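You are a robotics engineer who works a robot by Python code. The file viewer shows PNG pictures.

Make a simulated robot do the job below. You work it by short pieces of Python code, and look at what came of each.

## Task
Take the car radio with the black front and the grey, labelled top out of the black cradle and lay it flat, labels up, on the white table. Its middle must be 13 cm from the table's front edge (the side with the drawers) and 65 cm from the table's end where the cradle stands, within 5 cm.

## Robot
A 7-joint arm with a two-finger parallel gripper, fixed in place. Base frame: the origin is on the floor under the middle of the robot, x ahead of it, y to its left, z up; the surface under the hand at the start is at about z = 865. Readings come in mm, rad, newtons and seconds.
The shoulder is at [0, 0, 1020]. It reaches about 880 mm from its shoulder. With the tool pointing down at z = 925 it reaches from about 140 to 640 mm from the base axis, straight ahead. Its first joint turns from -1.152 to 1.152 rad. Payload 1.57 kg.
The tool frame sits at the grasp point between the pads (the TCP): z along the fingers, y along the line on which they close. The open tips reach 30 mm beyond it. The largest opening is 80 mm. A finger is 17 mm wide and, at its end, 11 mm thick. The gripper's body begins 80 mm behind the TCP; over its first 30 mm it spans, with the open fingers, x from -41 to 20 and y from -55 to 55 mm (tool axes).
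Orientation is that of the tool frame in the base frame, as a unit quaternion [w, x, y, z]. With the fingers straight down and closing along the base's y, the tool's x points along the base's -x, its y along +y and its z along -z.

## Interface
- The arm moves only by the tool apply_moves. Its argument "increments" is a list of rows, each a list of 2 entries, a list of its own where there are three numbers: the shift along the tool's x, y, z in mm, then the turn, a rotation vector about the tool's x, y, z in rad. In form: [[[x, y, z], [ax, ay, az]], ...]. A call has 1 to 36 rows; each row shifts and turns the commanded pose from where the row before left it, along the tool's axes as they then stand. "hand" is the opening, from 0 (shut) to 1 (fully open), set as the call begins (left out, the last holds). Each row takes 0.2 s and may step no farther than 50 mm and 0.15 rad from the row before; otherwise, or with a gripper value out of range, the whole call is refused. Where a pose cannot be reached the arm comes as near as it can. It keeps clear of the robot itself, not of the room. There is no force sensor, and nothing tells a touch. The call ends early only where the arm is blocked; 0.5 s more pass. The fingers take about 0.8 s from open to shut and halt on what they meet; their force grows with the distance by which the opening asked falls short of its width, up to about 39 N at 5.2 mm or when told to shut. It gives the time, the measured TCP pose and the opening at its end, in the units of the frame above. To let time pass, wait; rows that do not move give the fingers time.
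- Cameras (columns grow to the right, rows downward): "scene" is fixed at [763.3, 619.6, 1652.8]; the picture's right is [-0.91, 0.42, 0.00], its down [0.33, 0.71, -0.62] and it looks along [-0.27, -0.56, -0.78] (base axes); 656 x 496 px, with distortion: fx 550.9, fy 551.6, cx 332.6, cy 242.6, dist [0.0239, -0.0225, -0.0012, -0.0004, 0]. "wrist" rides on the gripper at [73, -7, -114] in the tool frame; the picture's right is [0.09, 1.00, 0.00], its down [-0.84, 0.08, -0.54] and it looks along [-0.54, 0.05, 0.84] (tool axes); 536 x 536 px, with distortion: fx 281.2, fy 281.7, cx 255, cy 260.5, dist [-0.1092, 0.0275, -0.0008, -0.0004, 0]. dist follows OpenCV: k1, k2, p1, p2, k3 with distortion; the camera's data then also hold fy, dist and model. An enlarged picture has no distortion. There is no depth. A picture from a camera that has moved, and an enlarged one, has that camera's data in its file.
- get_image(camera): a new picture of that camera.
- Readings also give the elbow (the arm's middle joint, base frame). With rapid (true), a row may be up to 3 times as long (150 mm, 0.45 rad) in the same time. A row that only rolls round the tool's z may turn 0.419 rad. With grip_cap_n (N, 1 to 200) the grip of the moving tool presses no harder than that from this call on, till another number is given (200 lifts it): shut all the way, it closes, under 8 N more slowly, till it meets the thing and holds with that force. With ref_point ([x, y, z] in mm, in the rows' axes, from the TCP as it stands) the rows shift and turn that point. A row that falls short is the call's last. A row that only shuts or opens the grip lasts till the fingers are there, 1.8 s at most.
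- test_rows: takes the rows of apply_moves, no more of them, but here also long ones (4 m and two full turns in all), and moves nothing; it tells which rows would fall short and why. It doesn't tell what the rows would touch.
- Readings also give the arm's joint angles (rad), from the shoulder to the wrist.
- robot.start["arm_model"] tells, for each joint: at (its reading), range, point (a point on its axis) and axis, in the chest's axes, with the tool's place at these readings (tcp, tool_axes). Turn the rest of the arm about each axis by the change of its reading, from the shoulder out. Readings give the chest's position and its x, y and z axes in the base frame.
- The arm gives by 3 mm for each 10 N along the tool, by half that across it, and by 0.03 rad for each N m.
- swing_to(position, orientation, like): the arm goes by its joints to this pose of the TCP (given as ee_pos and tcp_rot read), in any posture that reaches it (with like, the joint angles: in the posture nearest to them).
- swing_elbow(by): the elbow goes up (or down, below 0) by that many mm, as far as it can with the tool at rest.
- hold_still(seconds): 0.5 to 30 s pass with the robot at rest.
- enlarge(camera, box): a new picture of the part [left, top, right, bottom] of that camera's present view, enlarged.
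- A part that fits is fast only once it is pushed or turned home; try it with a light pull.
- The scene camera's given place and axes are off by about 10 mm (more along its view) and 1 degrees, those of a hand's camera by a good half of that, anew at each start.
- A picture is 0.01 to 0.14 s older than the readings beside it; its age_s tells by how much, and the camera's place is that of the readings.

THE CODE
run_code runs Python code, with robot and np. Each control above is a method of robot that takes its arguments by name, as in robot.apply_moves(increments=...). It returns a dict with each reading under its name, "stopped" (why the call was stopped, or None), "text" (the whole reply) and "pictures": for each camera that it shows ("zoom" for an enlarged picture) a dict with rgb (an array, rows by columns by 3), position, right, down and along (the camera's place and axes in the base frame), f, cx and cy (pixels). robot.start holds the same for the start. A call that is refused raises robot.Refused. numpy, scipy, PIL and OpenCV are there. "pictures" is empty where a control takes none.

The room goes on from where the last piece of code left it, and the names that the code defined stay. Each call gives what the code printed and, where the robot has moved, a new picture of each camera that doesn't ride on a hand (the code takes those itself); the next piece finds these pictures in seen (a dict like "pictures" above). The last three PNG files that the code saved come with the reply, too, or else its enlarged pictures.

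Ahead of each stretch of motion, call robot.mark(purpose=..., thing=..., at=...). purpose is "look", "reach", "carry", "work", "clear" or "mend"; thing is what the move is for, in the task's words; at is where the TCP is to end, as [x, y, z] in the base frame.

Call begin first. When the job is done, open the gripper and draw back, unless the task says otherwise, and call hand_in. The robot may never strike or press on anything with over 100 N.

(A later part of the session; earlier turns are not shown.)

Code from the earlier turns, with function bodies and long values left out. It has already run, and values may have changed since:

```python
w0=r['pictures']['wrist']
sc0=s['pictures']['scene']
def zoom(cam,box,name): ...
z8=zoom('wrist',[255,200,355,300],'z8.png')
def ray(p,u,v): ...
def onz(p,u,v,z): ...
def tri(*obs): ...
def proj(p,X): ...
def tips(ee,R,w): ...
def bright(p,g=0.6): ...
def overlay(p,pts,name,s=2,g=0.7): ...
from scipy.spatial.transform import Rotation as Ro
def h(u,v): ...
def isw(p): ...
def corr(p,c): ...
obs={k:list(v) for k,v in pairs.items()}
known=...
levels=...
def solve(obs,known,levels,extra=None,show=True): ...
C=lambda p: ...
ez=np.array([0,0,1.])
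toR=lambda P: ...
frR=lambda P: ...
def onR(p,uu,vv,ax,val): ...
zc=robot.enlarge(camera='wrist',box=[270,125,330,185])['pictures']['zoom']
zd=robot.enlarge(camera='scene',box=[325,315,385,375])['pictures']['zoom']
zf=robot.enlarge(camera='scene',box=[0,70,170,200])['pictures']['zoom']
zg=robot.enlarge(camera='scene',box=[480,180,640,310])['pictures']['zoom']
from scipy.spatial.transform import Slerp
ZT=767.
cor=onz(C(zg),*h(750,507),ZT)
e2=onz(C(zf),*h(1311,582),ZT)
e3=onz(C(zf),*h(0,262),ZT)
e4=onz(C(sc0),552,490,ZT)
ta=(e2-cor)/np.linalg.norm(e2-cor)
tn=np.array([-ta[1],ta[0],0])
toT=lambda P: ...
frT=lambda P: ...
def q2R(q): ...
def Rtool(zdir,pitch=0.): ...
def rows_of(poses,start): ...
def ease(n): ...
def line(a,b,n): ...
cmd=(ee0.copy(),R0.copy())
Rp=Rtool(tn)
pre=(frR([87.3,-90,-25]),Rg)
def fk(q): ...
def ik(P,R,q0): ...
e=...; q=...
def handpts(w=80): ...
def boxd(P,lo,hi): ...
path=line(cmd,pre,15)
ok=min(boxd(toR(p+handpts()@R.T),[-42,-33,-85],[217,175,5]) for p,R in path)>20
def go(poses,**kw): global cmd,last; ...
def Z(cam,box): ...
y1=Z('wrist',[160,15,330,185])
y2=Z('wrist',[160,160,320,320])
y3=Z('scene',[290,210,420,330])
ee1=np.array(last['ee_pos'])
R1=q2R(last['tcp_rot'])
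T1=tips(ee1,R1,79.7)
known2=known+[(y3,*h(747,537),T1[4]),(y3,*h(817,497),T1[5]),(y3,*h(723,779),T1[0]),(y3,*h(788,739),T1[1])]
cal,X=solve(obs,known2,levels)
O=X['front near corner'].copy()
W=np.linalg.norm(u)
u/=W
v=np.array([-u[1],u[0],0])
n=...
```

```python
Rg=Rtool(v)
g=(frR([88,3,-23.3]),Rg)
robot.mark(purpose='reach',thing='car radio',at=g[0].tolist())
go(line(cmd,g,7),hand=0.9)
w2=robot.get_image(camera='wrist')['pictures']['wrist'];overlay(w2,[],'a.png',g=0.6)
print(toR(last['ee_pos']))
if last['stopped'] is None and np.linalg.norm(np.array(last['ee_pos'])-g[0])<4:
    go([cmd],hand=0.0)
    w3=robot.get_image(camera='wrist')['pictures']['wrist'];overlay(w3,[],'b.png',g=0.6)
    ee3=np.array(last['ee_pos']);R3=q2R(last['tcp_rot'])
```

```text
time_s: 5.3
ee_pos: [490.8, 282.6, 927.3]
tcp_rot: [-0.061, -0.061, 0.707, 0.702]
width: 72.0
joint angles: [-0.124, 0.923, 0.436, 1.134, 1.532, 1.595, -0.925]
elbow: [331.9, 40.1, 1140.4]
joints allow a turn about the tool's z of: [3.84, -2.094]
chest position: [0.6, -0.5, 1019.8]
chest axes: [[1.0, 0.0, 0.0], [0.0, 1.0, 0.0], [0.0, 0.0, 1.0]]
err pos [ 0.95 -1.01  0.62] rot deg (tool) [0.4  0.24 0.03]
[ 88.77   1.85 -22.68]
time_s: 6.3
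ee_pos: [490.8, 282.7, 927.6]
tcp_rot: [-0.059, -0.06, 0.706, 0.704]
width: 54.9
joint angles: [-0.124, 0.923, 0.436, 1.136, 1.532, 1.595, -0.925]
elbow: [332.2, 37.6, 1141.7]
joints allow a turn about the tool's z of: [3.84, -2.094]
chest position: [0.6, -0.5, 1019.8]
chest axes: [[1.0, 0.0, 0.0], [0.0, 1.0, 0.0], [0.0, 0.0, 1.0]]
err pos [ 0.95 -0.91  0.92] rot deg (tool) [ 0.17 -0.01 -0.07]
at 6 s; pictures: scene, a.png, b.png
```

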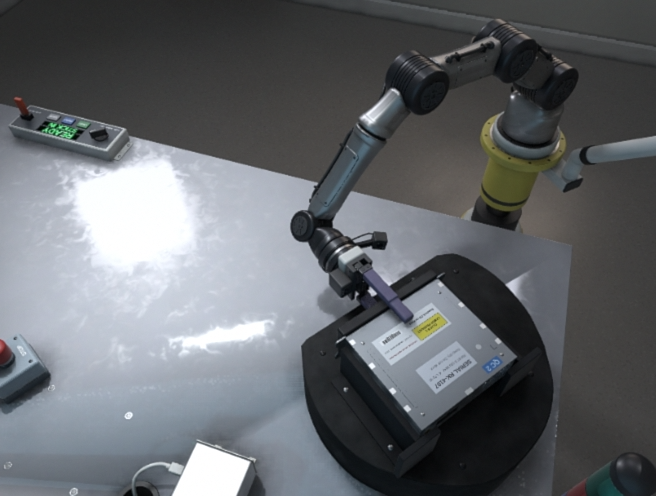

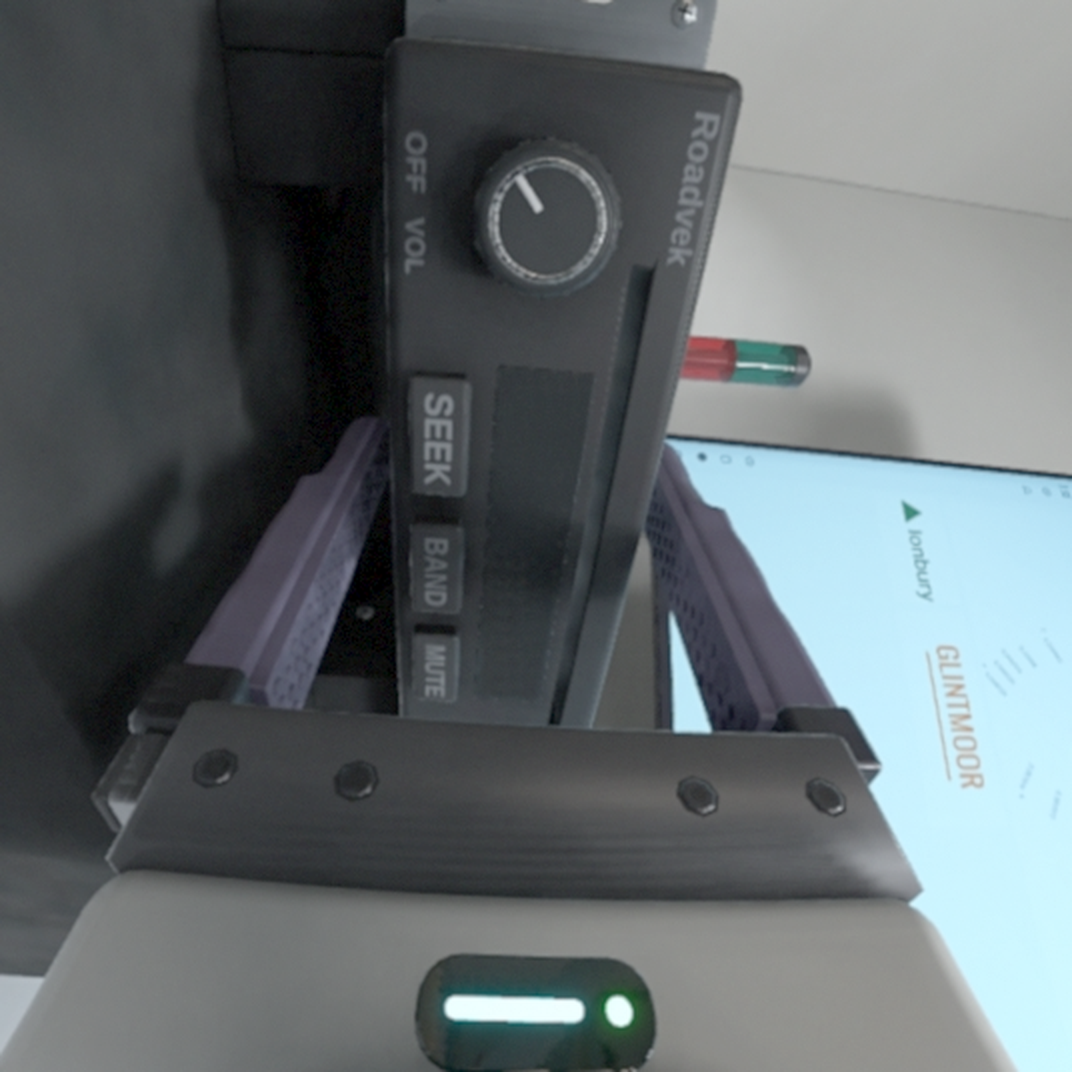

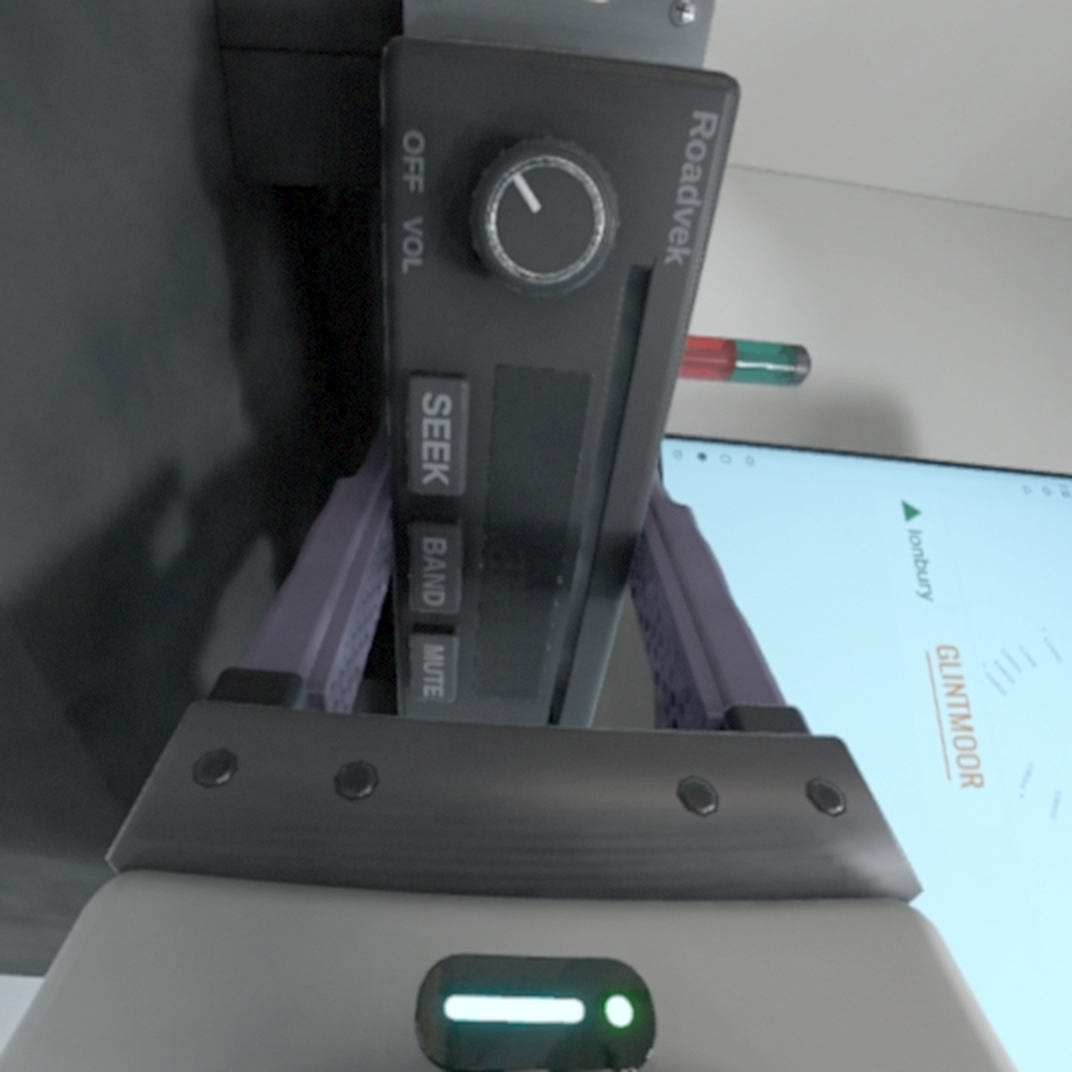

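```python
up=(frR([88,-2,-23.3+70]),Rg)
robot.mark(purpose='carry',thing='car radio',at=up[0].tolist())
go(line(cmd,up,8))
w4=robot.get_image(camera='wrist')['pictures']['wrist'];overlay(w4,[],'a.png',g=0.6)
ee4=np.array(last['ee_pos']);R4=q2R(last['tcp_rot'])
y4=Z('scene',[320,240,550,440])
feat=['screw front near','screw back near','screw front far','screw back far','circle','lab a','lab b','lab c','lab e','lab f','lab g','lab h']
FR=np.array([toR(X[n]) for n in feat])
FT=(frR(FR)-ee3)@R3
overlay(C(y4),ee4+FT@R4.T,'b.png',g=0.8)
```

```text
time_s: 8.9
ee_pos: [491.2, 280.4, 996.8]
tcp_rot: [-0.059, -0.06, 0.705, 0.704]
width: 54.9
joint angles: [-0.115, 0.787, 0.41, 1.197, 1.532, 1.607, -0.827]
elbow: [309.4, 34.9, 1194.2]
joints allow a turn about the tool's z of: [3.84, -2.269]
chest position: [0.7, -0.4, 1019.8]
chest axes: [[1.0, 0.0, -0.0001], [0.0, 1.0, -0.0001], [0.0001, 0.0001, 1.0]]
err pos [0.51 1.72 0.12] rot deg (tool) [ 0.09 -0.   -0.07]
at 9 s; pictures: scene, a.png, b.png
```

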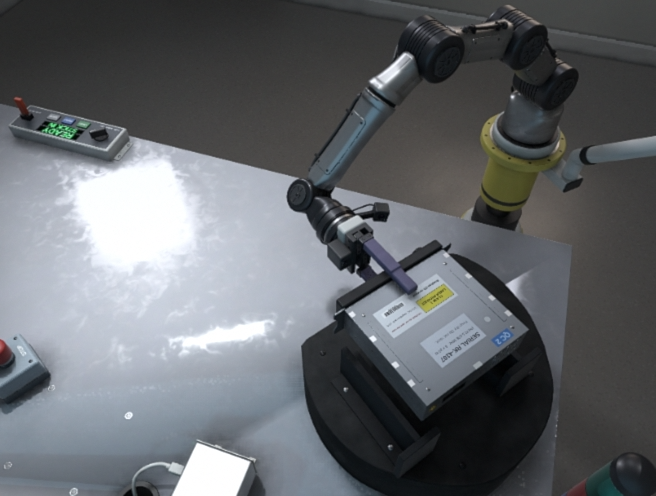

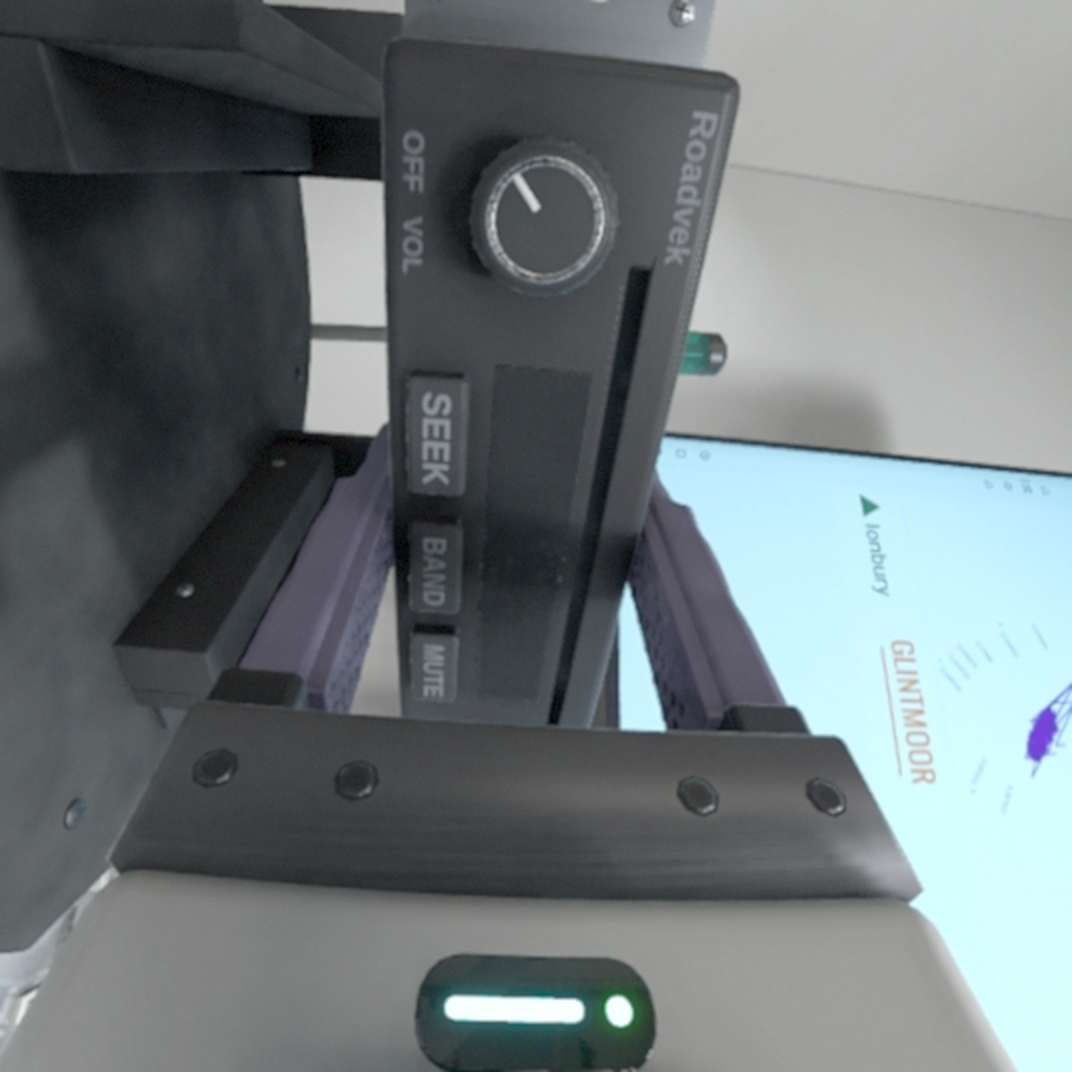

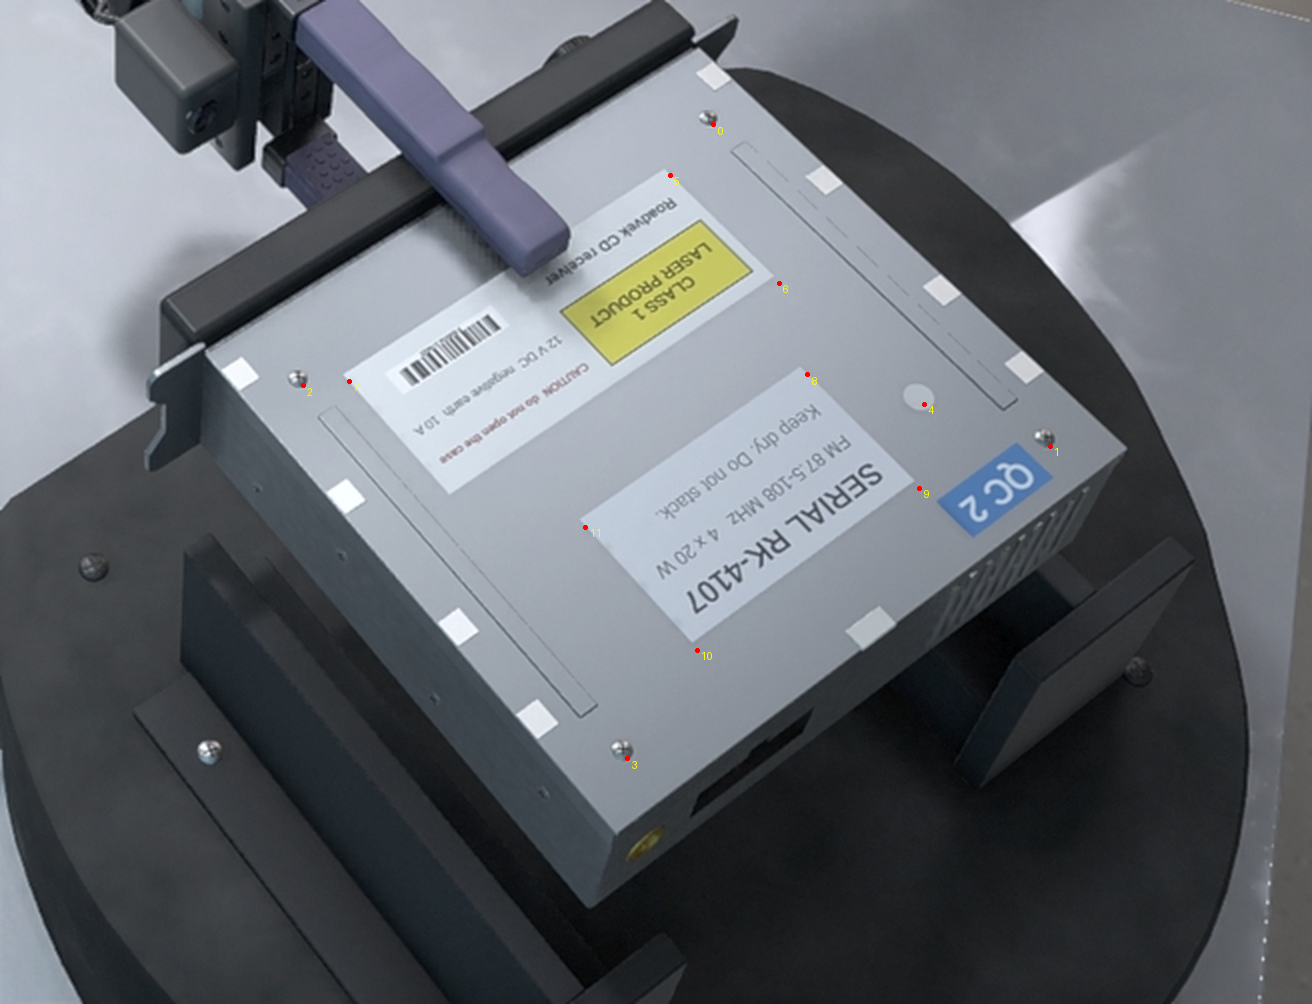

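```python
def edgepts(p,us,v0,v1,axis=0):
    g=p['rgb'].astype(float).mean(2)
    if axis: g=g.T
    out=[]
    for a in us:
        lo,hi=int(v0(a)-v1),int(v0(a)+v1)
        d=np.abs(np.diff(g[lo:hi,a]));i=int(np.argmax(d));j=np.arange(max(i-2,0),min(i+3,len(d)))
        b=lo+0.5+(d[j]**2@j)/(d[j]**2).sum()
        out.append((b,a) if axis else (a,b))
    return out
es=edgepts(sc0,range(170,450,20),lambda a:136+(a-130)*0.2455,6)
ew=edgepts(w0,range(5,165,15),lambda a:111-a*0.66,10,axis=1)
for ZT in (754,757,760,763,766):
    A=np.array([onz(C(sc0),*e,ZT) for e in es]);B=np.array([onz(C(w0),*e,ZT) for e in ew])
    print(ZT,np.mean(A@tn),np.std(A@tn),np.mean(B@tn),np.std(B@tn))
ZT=760.
cor=onz(C(zg),*h(750,507),ZT); e2=onz(C(zf),*h(1311,582),ZT); e3=onz(C(zf),*h(0,262),ZT); e4=onz(C(sc0),552,490,ZT)
ta=(e2-cor)/np.linalg.norm(e2-cor); tn=np.array([-ta[1],ta[0],0]);TT=np.stack([ta,tn,ez],1)
print(cor,ta,toT(e3),toT(e4),'target',frT([650,130,0]))
print(np.array([toT(onz(C(w0),*e,ZT)) for e in ew])[:,:2].T)
print('end edge w',toT(onz(C(w0),412,0,ZT)),toT(onz(C(w0),517,284,ZT)))
print('tcp in table frame',toT(ee4))
Rp=Rtool(tn)
RB=np.array([[a,b,c] for a in(-19,89,197) for b in(-19,72,163) for c in(-51,4)],float)
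RBT=(frR(RB)-ee3)@R3
hover=(frT([650,-40,23+30]),Rp)
def bez(P,s):
    P=[np.array(p,float) for p in P]
    while len(P)>1:P=[a+(b-a)*s for a,b in zip(P[:-1],P[1:])]
    return P[0]
ctrl=[cmd[0],frR([88,-260,55]),frT([650,-40,260]),hover[0]]
ss=np.linspace(0,1,400);PP=np.array([bez(ctrl,s) for s in ss]);L=np.r_[0,np.cumsum(np.linalg.norm(np.diff(PP,axis=0),axis=1))]
n=28;t=np.arange(1,n+1)/n;e=0.9*t*t*(3-2*t)+0.1*t
sl=Slerp([0,1],Ro.from_matrix([Rg,Rp]))
carry=[]
for a in e:
    s=np.interp(a*L[-1],L,ss);b=min(a/0.9,1);carry.append((bez(ctrl,s),sl(0.5*b+0.5*b*b*(3-2*b)).as_matrix()))
q=np.array(last['joint angles'])
for p,R in carry:
    Pn=toR(np.r_[p+RBT@R.T,p+handpts(55)@R.T]);q,er=ik(p,R,q)
    print(toT(p),round(boxd(Pn,[-42,3,-85],[220,178,-9])),round(boxd(Pn,[-130,-74,-190],[290,290,-83])),q,round(er,1))
print(L[-1],robot.test_rows(increments=rows_of(carry,cmd))['text'])
```

```text
Traceback (most recent call last):
  File "code17", line 13, in <module>
    ew=edgepts(w0,range(5,165,15),lambda a:111-a*0.66,10,axis=1)
  File "code17", line 8, in edgepts
    d=np.abs(np.diff(g[lo:hi,a]));i=int(np.argmax(d));j=np.arange(max(i-2,0),min(i+3,len(d)))
                                        ~~~~~~~~~^^^
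ValueError: attempt to get argmax of an empty sequence
at 9 s; pictures: none, as the robot has not moved
```

```python
ew=edgepts(w0,range(5,150,12),lambda a:111-a*0.66,10,axis=1)
for ZT in (754,757,760,763,766):
    A=np.array([onz(C(sc0),*e,ZT) for e in es]);B=np.array([onz(C(w0),*e,ZT) for e in ew])
    print(ZT,np.mean(A@tn),np.std(A@tn),np.mean(B@tn),np.std(B@tn))
ZT=760.
cor=onz(C(zg),*h(750,507),ZT); e2=onz(C(zf),*h(1311,582),ZT); e3=onz(C(zf),*h(0,262),ZT); e4=onz(C(sc0),552,490,ZT)
ta=(e2-cor)/np.linalg.norm(e2-cor); tn=np.array([-ta[1],ta[0],0]);TT=np.stack([ta,tn,ez],1)
print(cor,ta,toT(e3),toT(e4),'target',frT([650,130,0]))
print(np.array([toT(onz(C(w0),*e,ZT)) for e in ew])[:,:2].T)
print('end edge w',toT(onz(C(w0),412,0,ZT)),toT(onz(C(w0),517,284,ZT)))
print('tcp in table frame',toT(ee4))
Rp=Rtool(tn)
RB=np.array([[a,b,c] for a in(-19,89,197) for b in(-19,72,163) for c in(-51,4)],float)
RBT=(frR(RB)-ee3)@R3
hover=(frT([650,-40,23+30]),Rp)
def bez(P,s):
    P=[np.array(p,float) for p in P]
    while len(P)>1:P=[a+(b-a)*s for a,b in zip(P[:-1],P[1:])]
    return P[0]
ctrl=[cmd[0],frR([88,-260,55]),frT([650,-40,260]),hover[0]]
ss=np.linspace(0,1,400);PP=np.array([bez(ctrl,s) for s in ss]);L=np.r_[0,np.cumsum(np.linalg.norm(np.diff(PP,axis=0),axis=1))]
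n=28;t=np.arange(1,n+1)/n;e=0.9*t*t*(3-2*t)+0.1*t
sl=Slerp([0,1],Ro.from_matrix([Rg,Rp]))
carry=[]
for a in e:
    s=np.interp(a*L[-1],L,ss);b=min(a/0.9,1);carry.append((bez(ctrl,s),sl(0.5*b+0.5*b*b*(3-2*b)).as_matrix()))
q=np.array(last['joint angles'])
for p,R in carry:
    Pn=toR(np.r_[p+RBT@R.T,p+handpts(55)@R.T]);q,er=ik(p,R,q)
    print(toT(p),round(boxd(Pn,[-42,3,-85],[220,178,-9])),round(boxd(Pn,[-130,-74,-190],[290,290,-83])),q,round(er,1))
print(L[-1],robot.test_rows(increments=rows_of(carry,cmd))['text'])
```

```text
754 156.27274589183068 0.32189263964292064 160.8861698847161 0.15029860261527497
757 159.05257911906665 0.3208205874502141 162.17085406459034 0.14940852572409888
760 161.83241234630265 0.31974853525744457 163.45553824446466 0.14851844883292845
763 164.6122455735387 0.3186764830646879 164.74022242433895 0.1476283719417441
766 167.39207880077464 0.317604430871981 166.02490660421321 0.14673829505057365
[ 10.18 218.25 760.  ] [ 0.71 -0.7   0.  ] [1419.31    2.55    0.  ] [ -1.39 501.48   0.  ] target [ 562.86 -147.72  760.  ]
[[331.1  351.51 372.71 394.42 416.69 439.89 463.77 488.74 514.16 541.09
  568.62 597.95 627.71]
 [  1.46   1.36   1.16   1.11   1.21   1.15   1.2    1.03   1.29   1.08
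    1.31   0.98   1.42]]
end edge w [ -1.97 275.07   0.  ] [  1.2  940.62   0.  ]
tcp in table frame [297.38 383.15 236.8 ]
[301.88 378.95 236.82] 14 76 [-0.11  0.78  0.41  1.2   1.53  1.61 -0.83] 0.0
[308.84 373.85 237.11] 18 78 [-0.09  0.78  0.41  1.21  1.52  1.62 -0.83] 0.0
[318.78 366.36 237.51] 18 82 [-0.07  0.77  0.42  1.21  1.51  1.62 -0.84] 0.0
[331.35 356.52 238.03] 25 84 [-0.03  0.77  0.42  1.22  1.5   1.63 -0.84] 0.0
[346.16 344.4  238.64] 29 86 [ 0.    0.75  0.43  1.24  1.49  1.64 -0.85] 0.0
[362.86 330.06 239.28] 30 87 [ 0.05  0.74  0.44  1.25  1.48  1.65 -0.86] 0.0
[381.08 313.58 239.9 ] 31 94 [ 0.1   0.72  0.45  1.27  1.47  1.66 -0.88] 0.0
[400.49 295.1  240.4 ] 31 100 [ 0.15  0.71  0.46  1.29  1.46  1.66 -0.89] 0.0
[420.74 274.75 240.68] 32 105 [ 0.21  0.69  0.47  1.31  1.45  1.67 -0.91] 0.0
[441.55 252.71 240.59] 34 105 [ 0.27  0.67  0.48  1.34  1.44  1.67 -0.92] 0.0
[462.64 229.21 239.99] 50 105 [ 0.34  0.66  0.49  1.35  1.44  1.67 -0.94] 0.0
[483.74 204.48 238.67] 74 104 [ 0.41  0.65  0.5   1.37  1.43  1.67 -0.95] 0.0
[504.62 178.79 236.42] 102 104 [ 0.48  0.64  0.5   1.38  1.43  1.67 -0.96] 0.0
[525.03 152.46 233.01] 131 111 [ 0.55  0.64  0.51  1.39  1.43  1.67 -0.98] 0.0
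[544.77 125.84 228.15] 162 125 [ 0.62  0.65  0.52  1.38  1.42  1.67 -0.99] 0.0
[563.58  99.33 221.53] 192 144 [ 0.68  0.67  0.52  1.37  1.42  1.67 -1.  ] 0.0
[581.22  73.43 212.81] 222 165 [ 0.74  0.69  0.52  1.36  1.42  1.67 -1.  ] 0.0
[597.39  48.71 201.67] 252 187 [ 0.8   0.72  0.52  1.33  1.42  1.67 -1.01] 0.0
[611.74  25.91 187.83] 279 209 [ 0.85  0.76  0.52  1.3   1.42  1.67 -1.02] 0.0
[623.91   5.89 171.27] 302 228 [ 0.89  0.81  0.51  1.27  1.42  1.66 -1.03] 0.0
[633.55 -10.51 152.44] 322 245 [ 0.92  0.87  0.51  1.23  1.42  1.66 -1.04] 0.0
[640.56 -22.77 132.37] 336 259 [ 0.95  0.92  0.51  1.19  1.42  1.66 -1.05] 0.0
[645.15 -31.02 112.5 ] 346 269 [ 0.96  0.97  0.51  1.15  1.41  1.66 -1.07] 0.0
[647.84 -35.95  94.2 ] 351 274 [ 0.97  1.03  0.5   1.11  1.41  1.66 -1.07] 0.0
[649.22 -38.52  78.51] 354 276 [ 0.97  1.08  0.49  1.07  1.4   1.66 -1.08] 0.0
[649.8  -39.62  66.12] 355 277 [ 0.98  1.11  0.49  1.05  1.4   1.66 -1.08] 0.0
[649.98 -39.96  57.49] 356 278 [ 0.98  1.14  0.48  1.03  1.4   1.66 -1.09] 0.0
[650. -40.  53.] 356 278 [ 0.98  1.15  0.48  1.02  1.4   1.66 -1.09] 0.0
647.8482939931655 every row is in reach
at 9 s; pictures: scene
```

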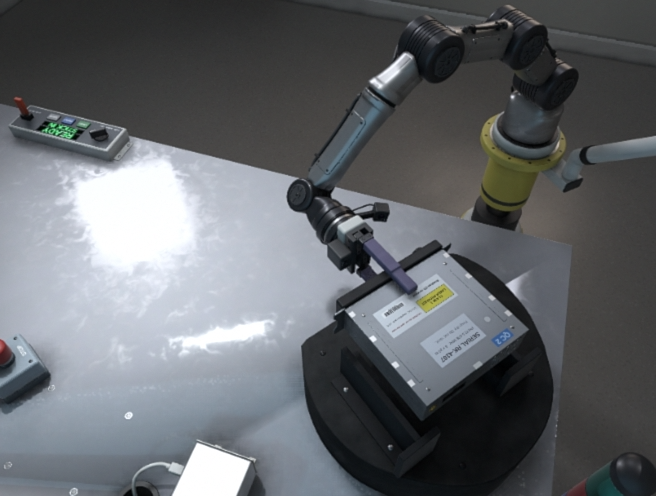

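```python
robot.mark(purpose='carry',thing='car radio',at=hover[0].tolist())
go(carry)
w5=robot.get_image(camera='wrist')['pictures']['wrist']
ee5=np.array(last['ee_pos']);R5=q2R(last['tcp_rot']);print(toT(ee5))
overlay(C(w5),[frT([a,0,0]) for a in range(560,800,20)],'a.png',g=0.6)
y5=Z('scene',[140,100,340,280])
overlay(C(y5),np.r_[ee5+FT@R5.T,[frT([a,0,0]) for a in range(500,850,50)]],'b.png',g=0.9)
```

```text
time_s: 15.0
ee_pos: [443.7, -268.5, 813.3]
tcp_rot: [0.268, 0.271, 0.655, 0.653]
width: 54.9
joint angles: [0.976, 1.133, 0.511, 1.0, 1.398, 1.66, -1.079]
elbow: [198.9, -290.4, 1055.3]
joints allow a turn about the tool's z of: [4.014, -2.094]
chest position: [0.7, -0.6, 1019.8]
chest axes: [[1.0, 0.0, -0.0001], [0.0, 1.0, 0.0001], [0.0001, -0.0001, 1.0]]
err pos [ 0.67 -0.19  0.3 ] rot deg (tool) [0.24 0.03 0.16]
[650.61 -39.67  53.3 ]
at 15 s; pictures: scene, a.png, b.png
```

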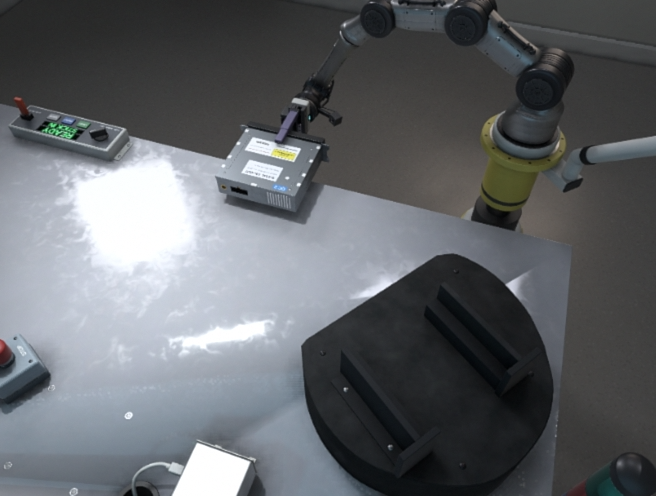

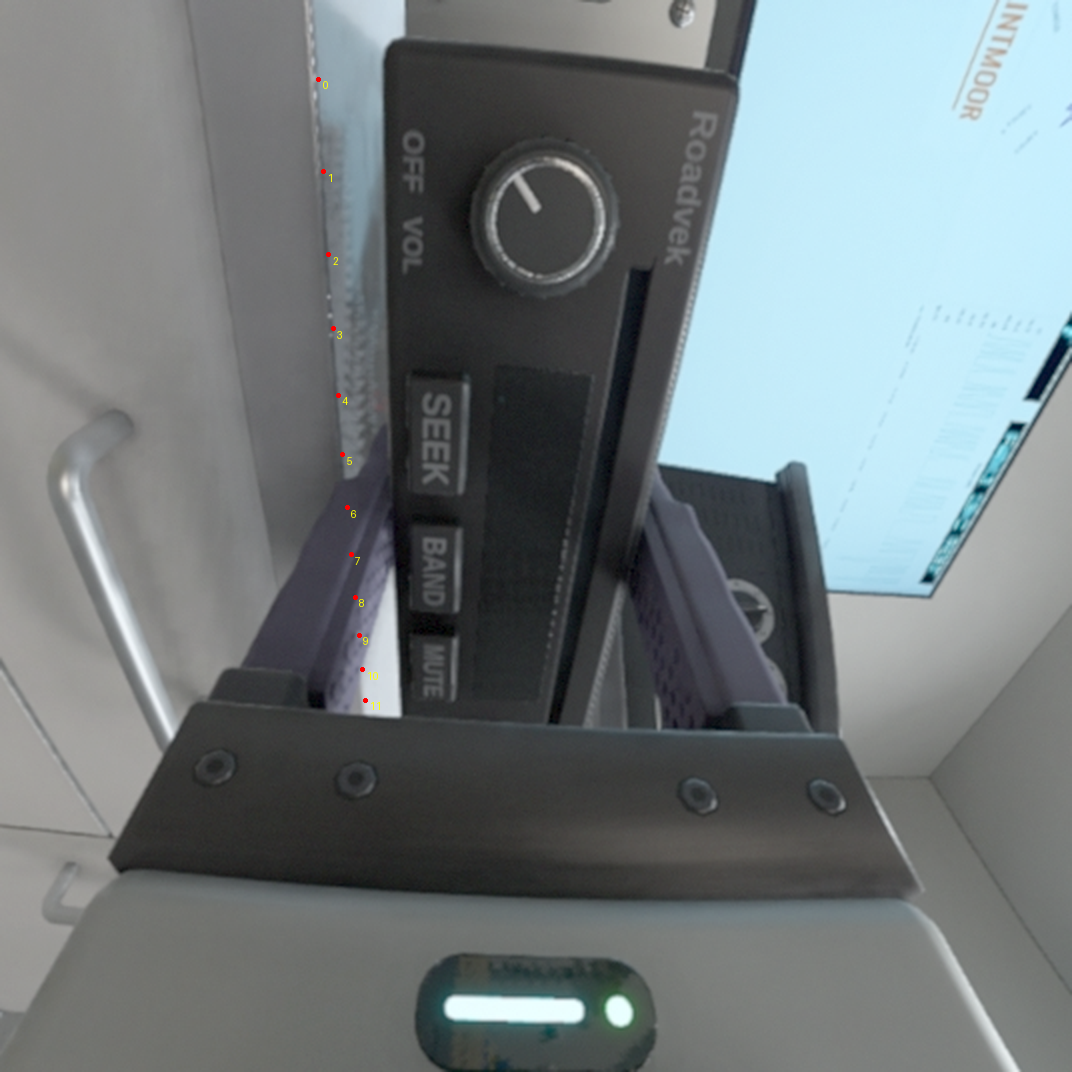

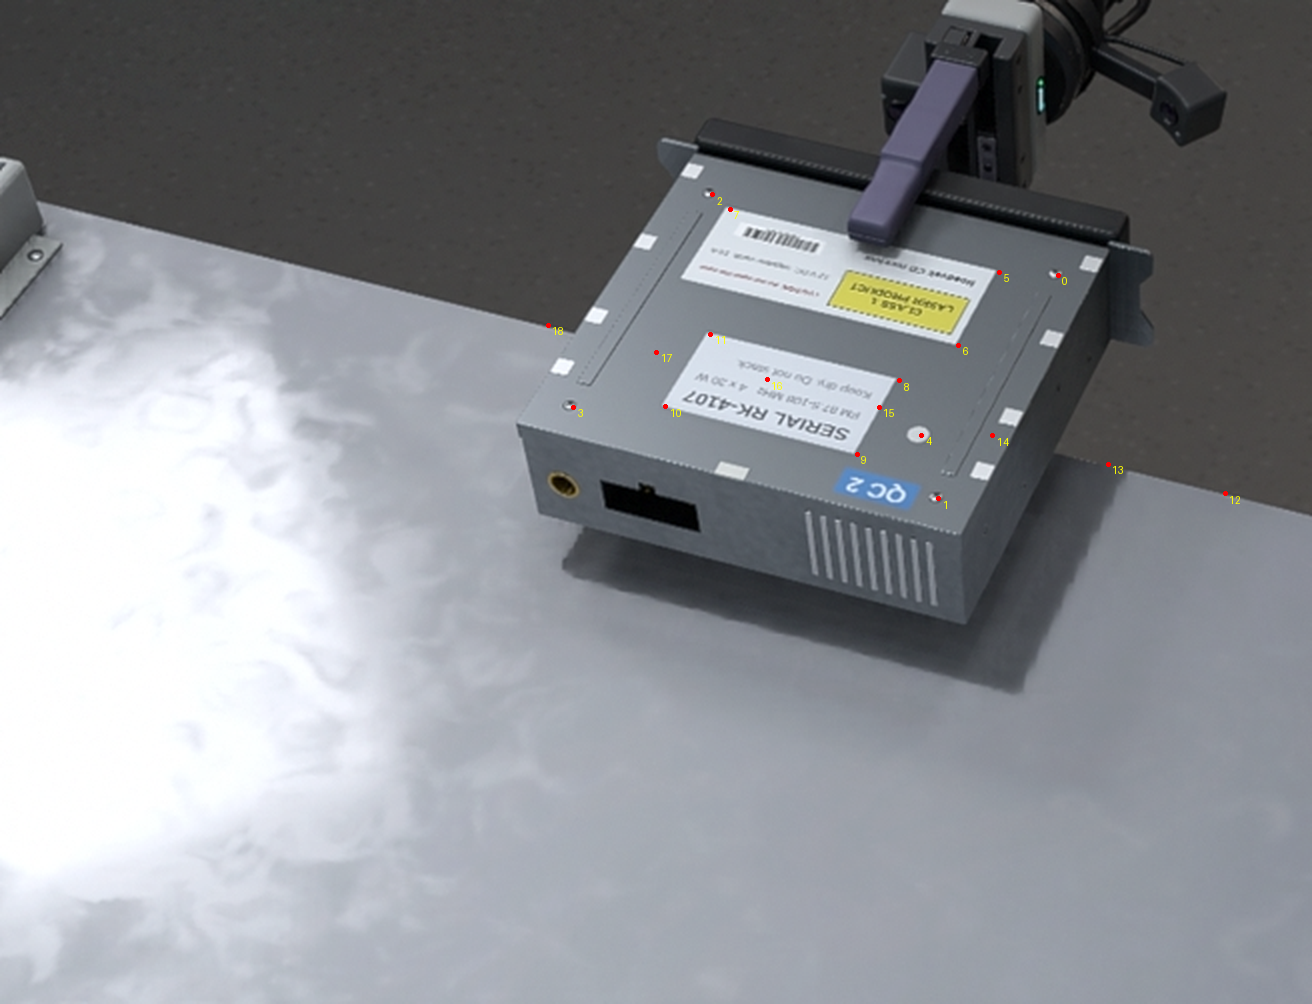

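```python
def onT(p,uu,vv,ax,val):
    o,d=ray(C(p),uu,vv);o=toT(o);d=d@TT
    return o+d*(val-o[ax])/d[ax]
print('edge',onT(w5,*h(321,170),1,0),'handle foot',onT(w5,*h(118,428),1,0),onT(w5,*h(118,428),1,20),'bar',onT(w5,*h(68,480),1,-30),onT(w5,*h(68,480),1,-10))
down=(frT([649.5,-37.5,27.0]),Rp)
robot.mark(purpose='carry',thing='car radio',at=down[0].tolist())
a0=cmd[0];go([(a0+(down[0]-a0)*s,Rp) for s in (0.2,0.48,0.72,0.88,0.96,1.0)])
w6=robot.get_image(camera='wrist')['pictures']['wrist']
ee6=np.array(last['ee_pos']);R6=q2R(last['tcp_rot']);print(toT(ee6))
overlay(C(w6),[],'a.png',g=0.6)
y6=Z('scene',[200,120,340,240])
overlay(C(y6),[],'b.png',g=0.9)
```

```text
edge [579.61   0.    -0.69] handle foot [655.76   0.   -74.28] [665.6  20.  -89.4] bar [658.26 -30.   -71.88] [670.72 -10.   -90.09]
time_s: 16.2
ee_pos: [444.9, -266.3, 786.8]
tcp_rot: [0.268, 0.272, 0.654, 0.653]
width: 54.9
joint angles: [0.972, 1.204, 0.503, 0.949, 1.4, 1.655, -1.091]
elbow: [199.1, -289.9, 1031.7]
joints allow a turn about the tool's z of: [4.014, -2.094]
chest position: [0.7, -0.6, 1019.8]
chest axes: [[1.0, 0.0, -0.0001], [0.0, 1.0, 0.0001], [0.0001, -0.0001, 1.0]]
err pos [ 0.46 -0.12 -0.2 ] rot deg (tool) [ 0.2  -0.08  0.27]
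[649.91 -37.26  26.8 ]
at 16 s; pictures: scene, a.png, b.png
```

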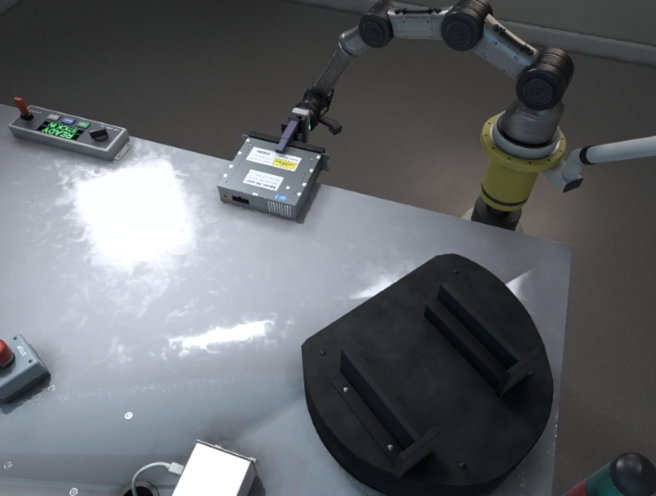

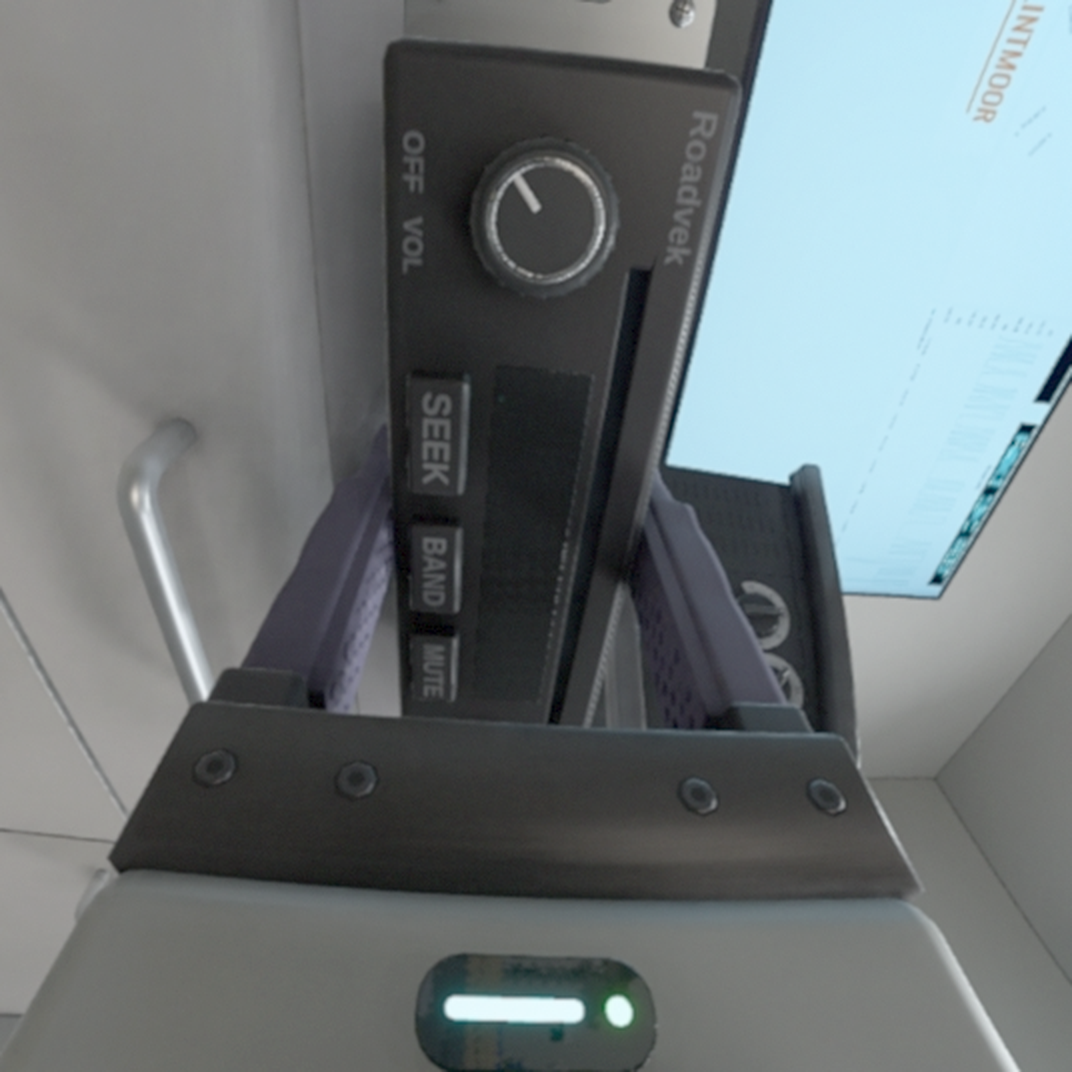

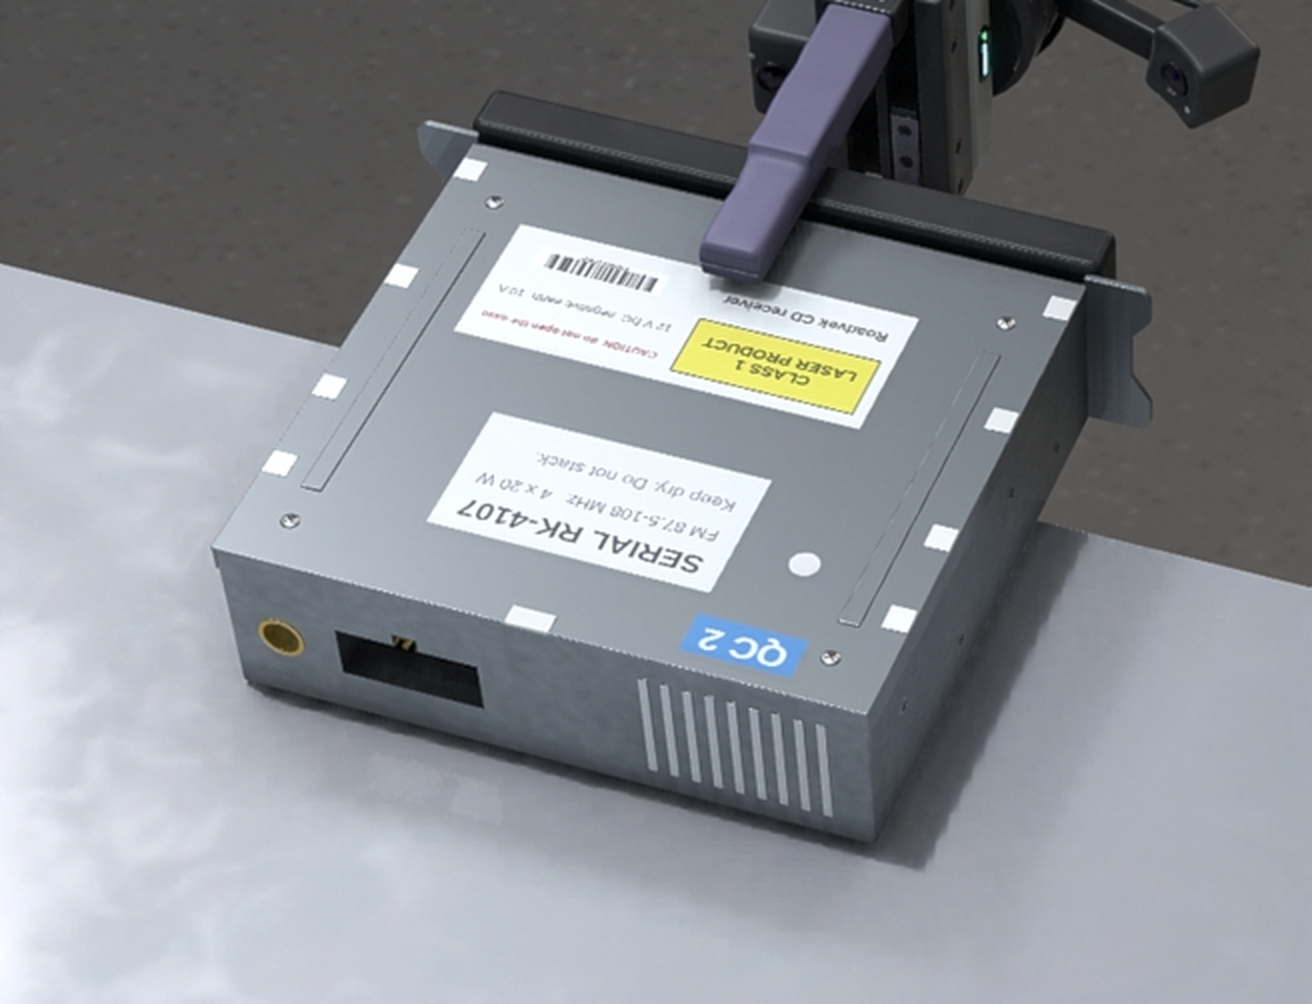

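```python
down=(frT([649.5,-37.5,25.2]),Rp)
robot.mark(purpose='carry',thing='car radio',at=down[0].tolist())
go([down])
robot.mark(purpose='clear',thing='car radio',at=down[0].tolist())
go([cmd],hand=0.9)
w7=robot.get_image(camera='wrist')['pictures']['wrist']
ee7=np.array(last['ee_pos']);R7=q2R(last['tcp_rot']);print(toT(ee7))
overlay(C(w7),[],'a.png',g=0.6)
y7=Z('scene',[200,120,340,240])
overlay(C(y7),[],'b.png',g=0.9)
```

```text
time_s: 16.6
ee_pos: [444.4, -266.2, 787.2]
tcp_rot: [0.269, 0.269, 0.654, 0.654]
width: 54.9
joint angles: [0.972, 1.211, 0.501, 0.942, 1.401, 1.66, -1.091]
elbow: [199.2, -292.3, 1028.9]
joints allow a turn about the tool's z of: [4.014, -2.094]
chest position: [0.7, -0.5, 1019.8]
chest axes: [[1.0, 0.0, -0.0001], [0.0, 1.0, 0.0], [0.0001, 0.0, 1.0]]
err pos [-0.04 -0.02  2.  ] rot deg (tool) [0.   0.11 0.  ]
time_s: 18.1
ee_pos: [444.5, -265.0, 785.6]
tcp_rot: [0.27, 0.269, 0.654, 0.654]
width: 71.7
joint angles: [0.97, 1.216, 0.501, 0.941, 1.401, 1.66, -1.094]
elbow: [199.2, -288.1, 1028.8]
joints allow a turn about the tool's z of: [4.189, -2.094]
chest position: [0.6, -0.5, 1019.8]
chest axes: [[1.0, 0.0, 0.0], [0.0, 1.0, 0.0], [0.0, 0.0, 1.0]]
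err pos [0.06 1.18 0.4 ] rot deg (tool) [-0.03  0.03 -0.07]
[648.71 -36.62  25.6 ]
at 18 s; pictures: scene, a.png, b.png
```

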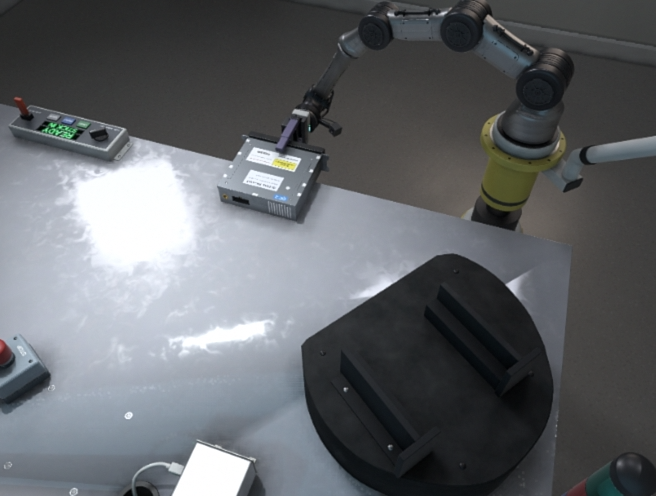

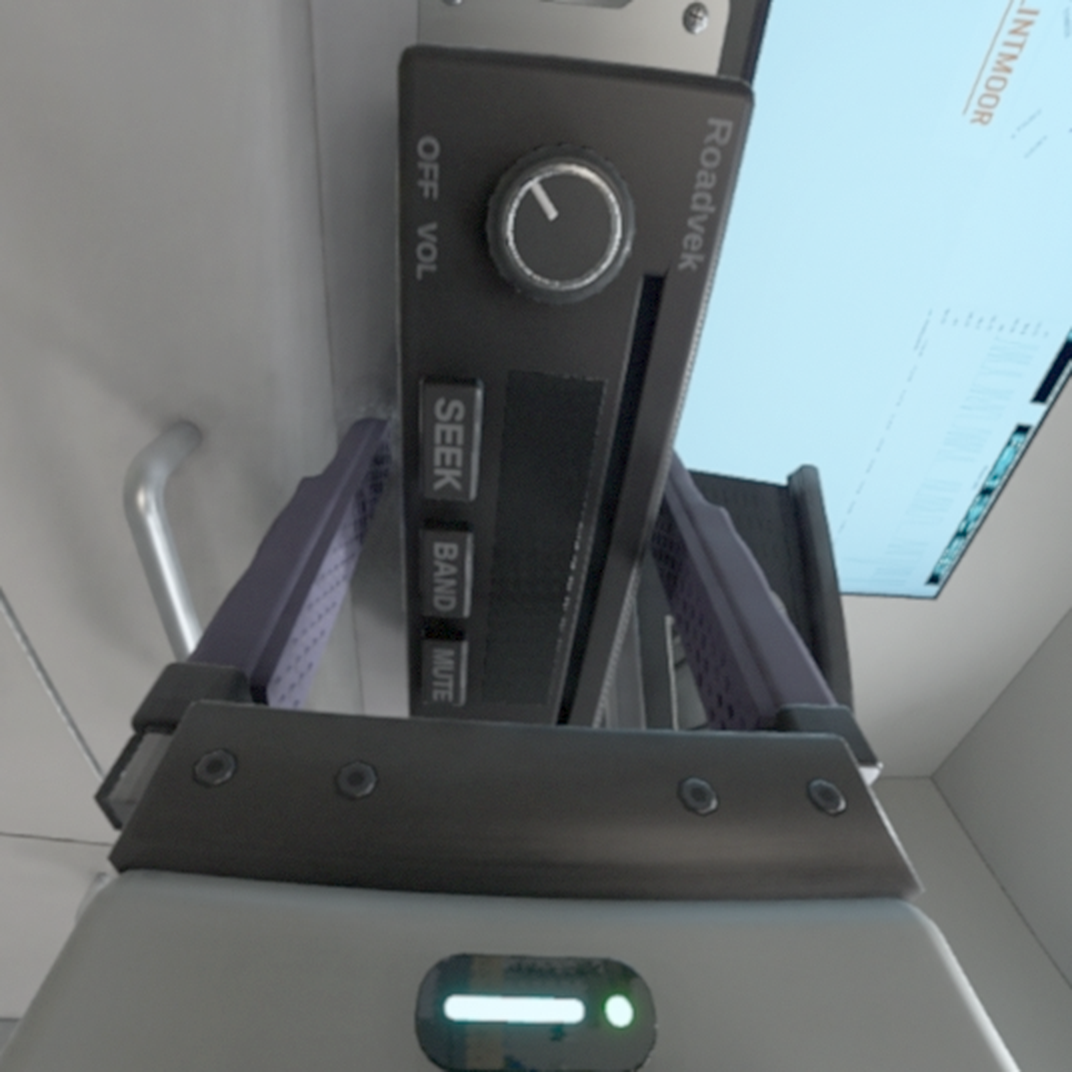

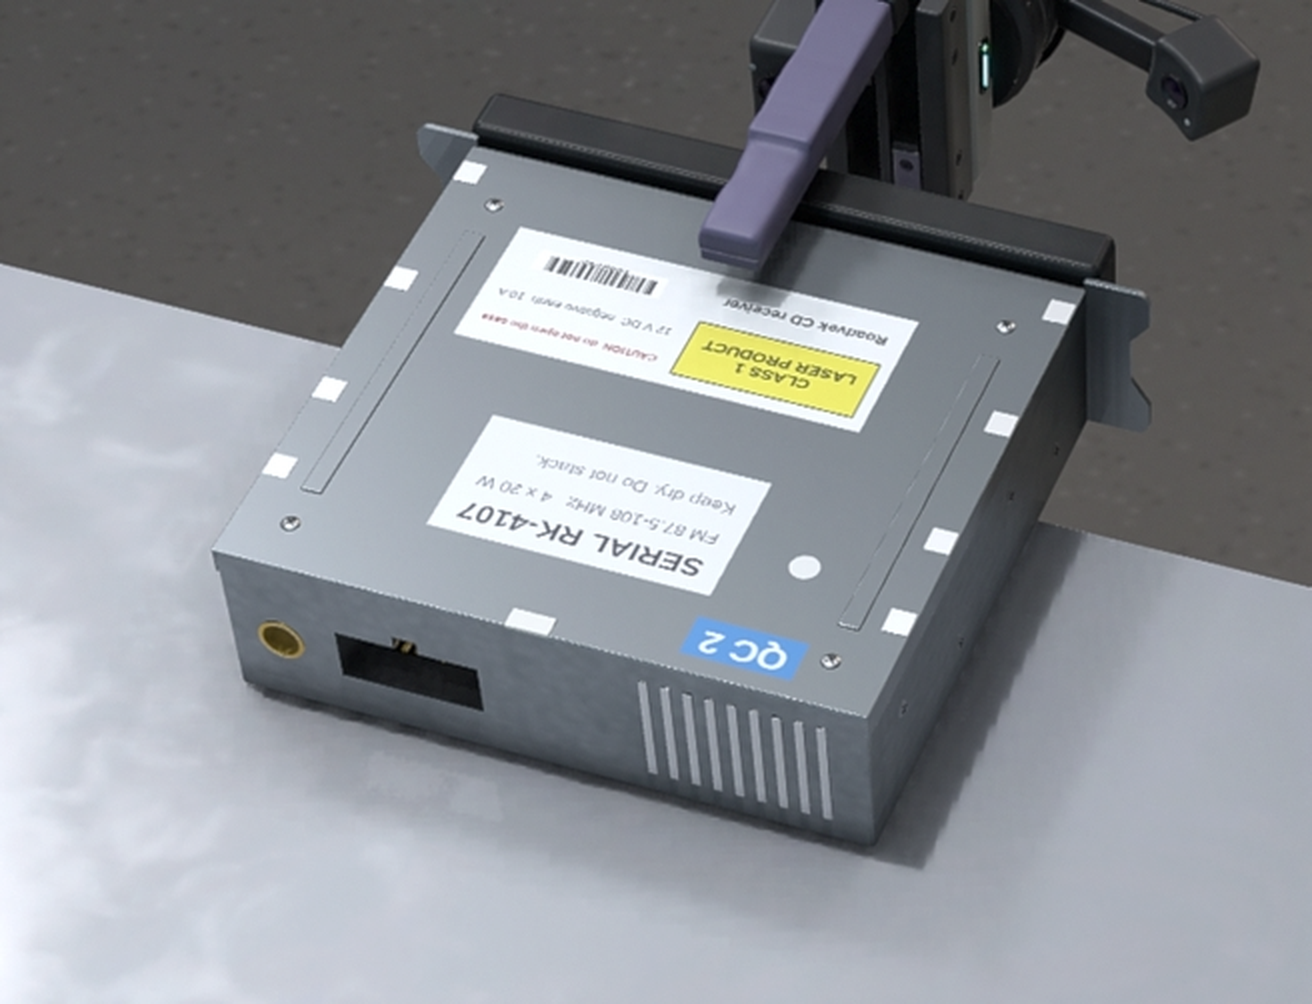

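```python
back=(frT([649.5,-102,30]),Rp)
robot.mark(purpose='clear',thing='car radio',at=back[0].tolist())
go(line(cmd,back,5))
print(toT(last['ee_pos']))
if toT(last['ee_pos'])[1]<-99:
    ready=(frT([649.5,-100,33]),Rp)
    robot.mark(purpose='reach',thing='car radio',at=ready[0].tolist())
    go(line(cmd,ready,4),hand=0.0)
w8=robot.get_image(camera='wrist')['pictures']['wrist']
ee8=np.array(last['ee_pos']);R8=q2R(last['tcp_rot']);print(toT(ee8))
y8=Z('wrist',[170,130,340,300])
nf=-58.3
pts=[frT([649.5+a,nf,33+b]) for a in(-8.5,8.5) for b in(-11,11)]
overlay(C(w8),pts,'a.png',g=0.6);overlay(C(y8),pts,'b.png',g=0.6)
y9=Z('scene',[200,100,350,240]);overlay(y9,[],'c.png',g=0.8)
```

```text
time_s: 19.4
ee_pos: [399.1, -310.7, 792.4]
tcp_rot: [0.269, 0.269, 0.654, 0.654]
width: 71.7
joint angles: [1.091, 1.246, 0.464, 0.892, 1.302, 1.73, -1.052]
elbow: [163.0, -314.8, 1026.6]
joints allow a turn about the tool's z of: [4.014, -2.094]
chest position: [0.6, -0.5, 1019.8]
chest axes: [[1.0, 0.0, 0.0], [0.0, 1.0, 0.0], [0.0, 0.0, 1.0]]
err pos [0.13 1.23 2.4 ] rot deg (tool) [0.   0.11 0.  ]
[ 648.72 -101.04   32.4 ]
time_s: 21.2
ee_pos: [401.7, -309.7, 794.7]
tcp_rot: [0.269, 0.269, 0.654, 0.654]
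width: 0.0
joint angles: [1.087, 1.234, 0.468, 0.902, 1.306, 1.726, -1.054]
elbow: [164.5, -314.2, 1028.0]
joints allow a turn about the tool's z of: [4.014, -2.094]
chest position: [0.6, -0.5, 1019.8]
chest axes: [[1.0, 0.0, 0.0], [0.0, 1.0, 0.0], [0.0, 0.0, 1.0]]
err pos [1.32 0.81 1.7 ] rot deg (tool) [0.   0.11 0.  ]
[649.86 -98.49  34.7 ]
at 21 s; pictures: scene, a.png, b.png, c.png
```

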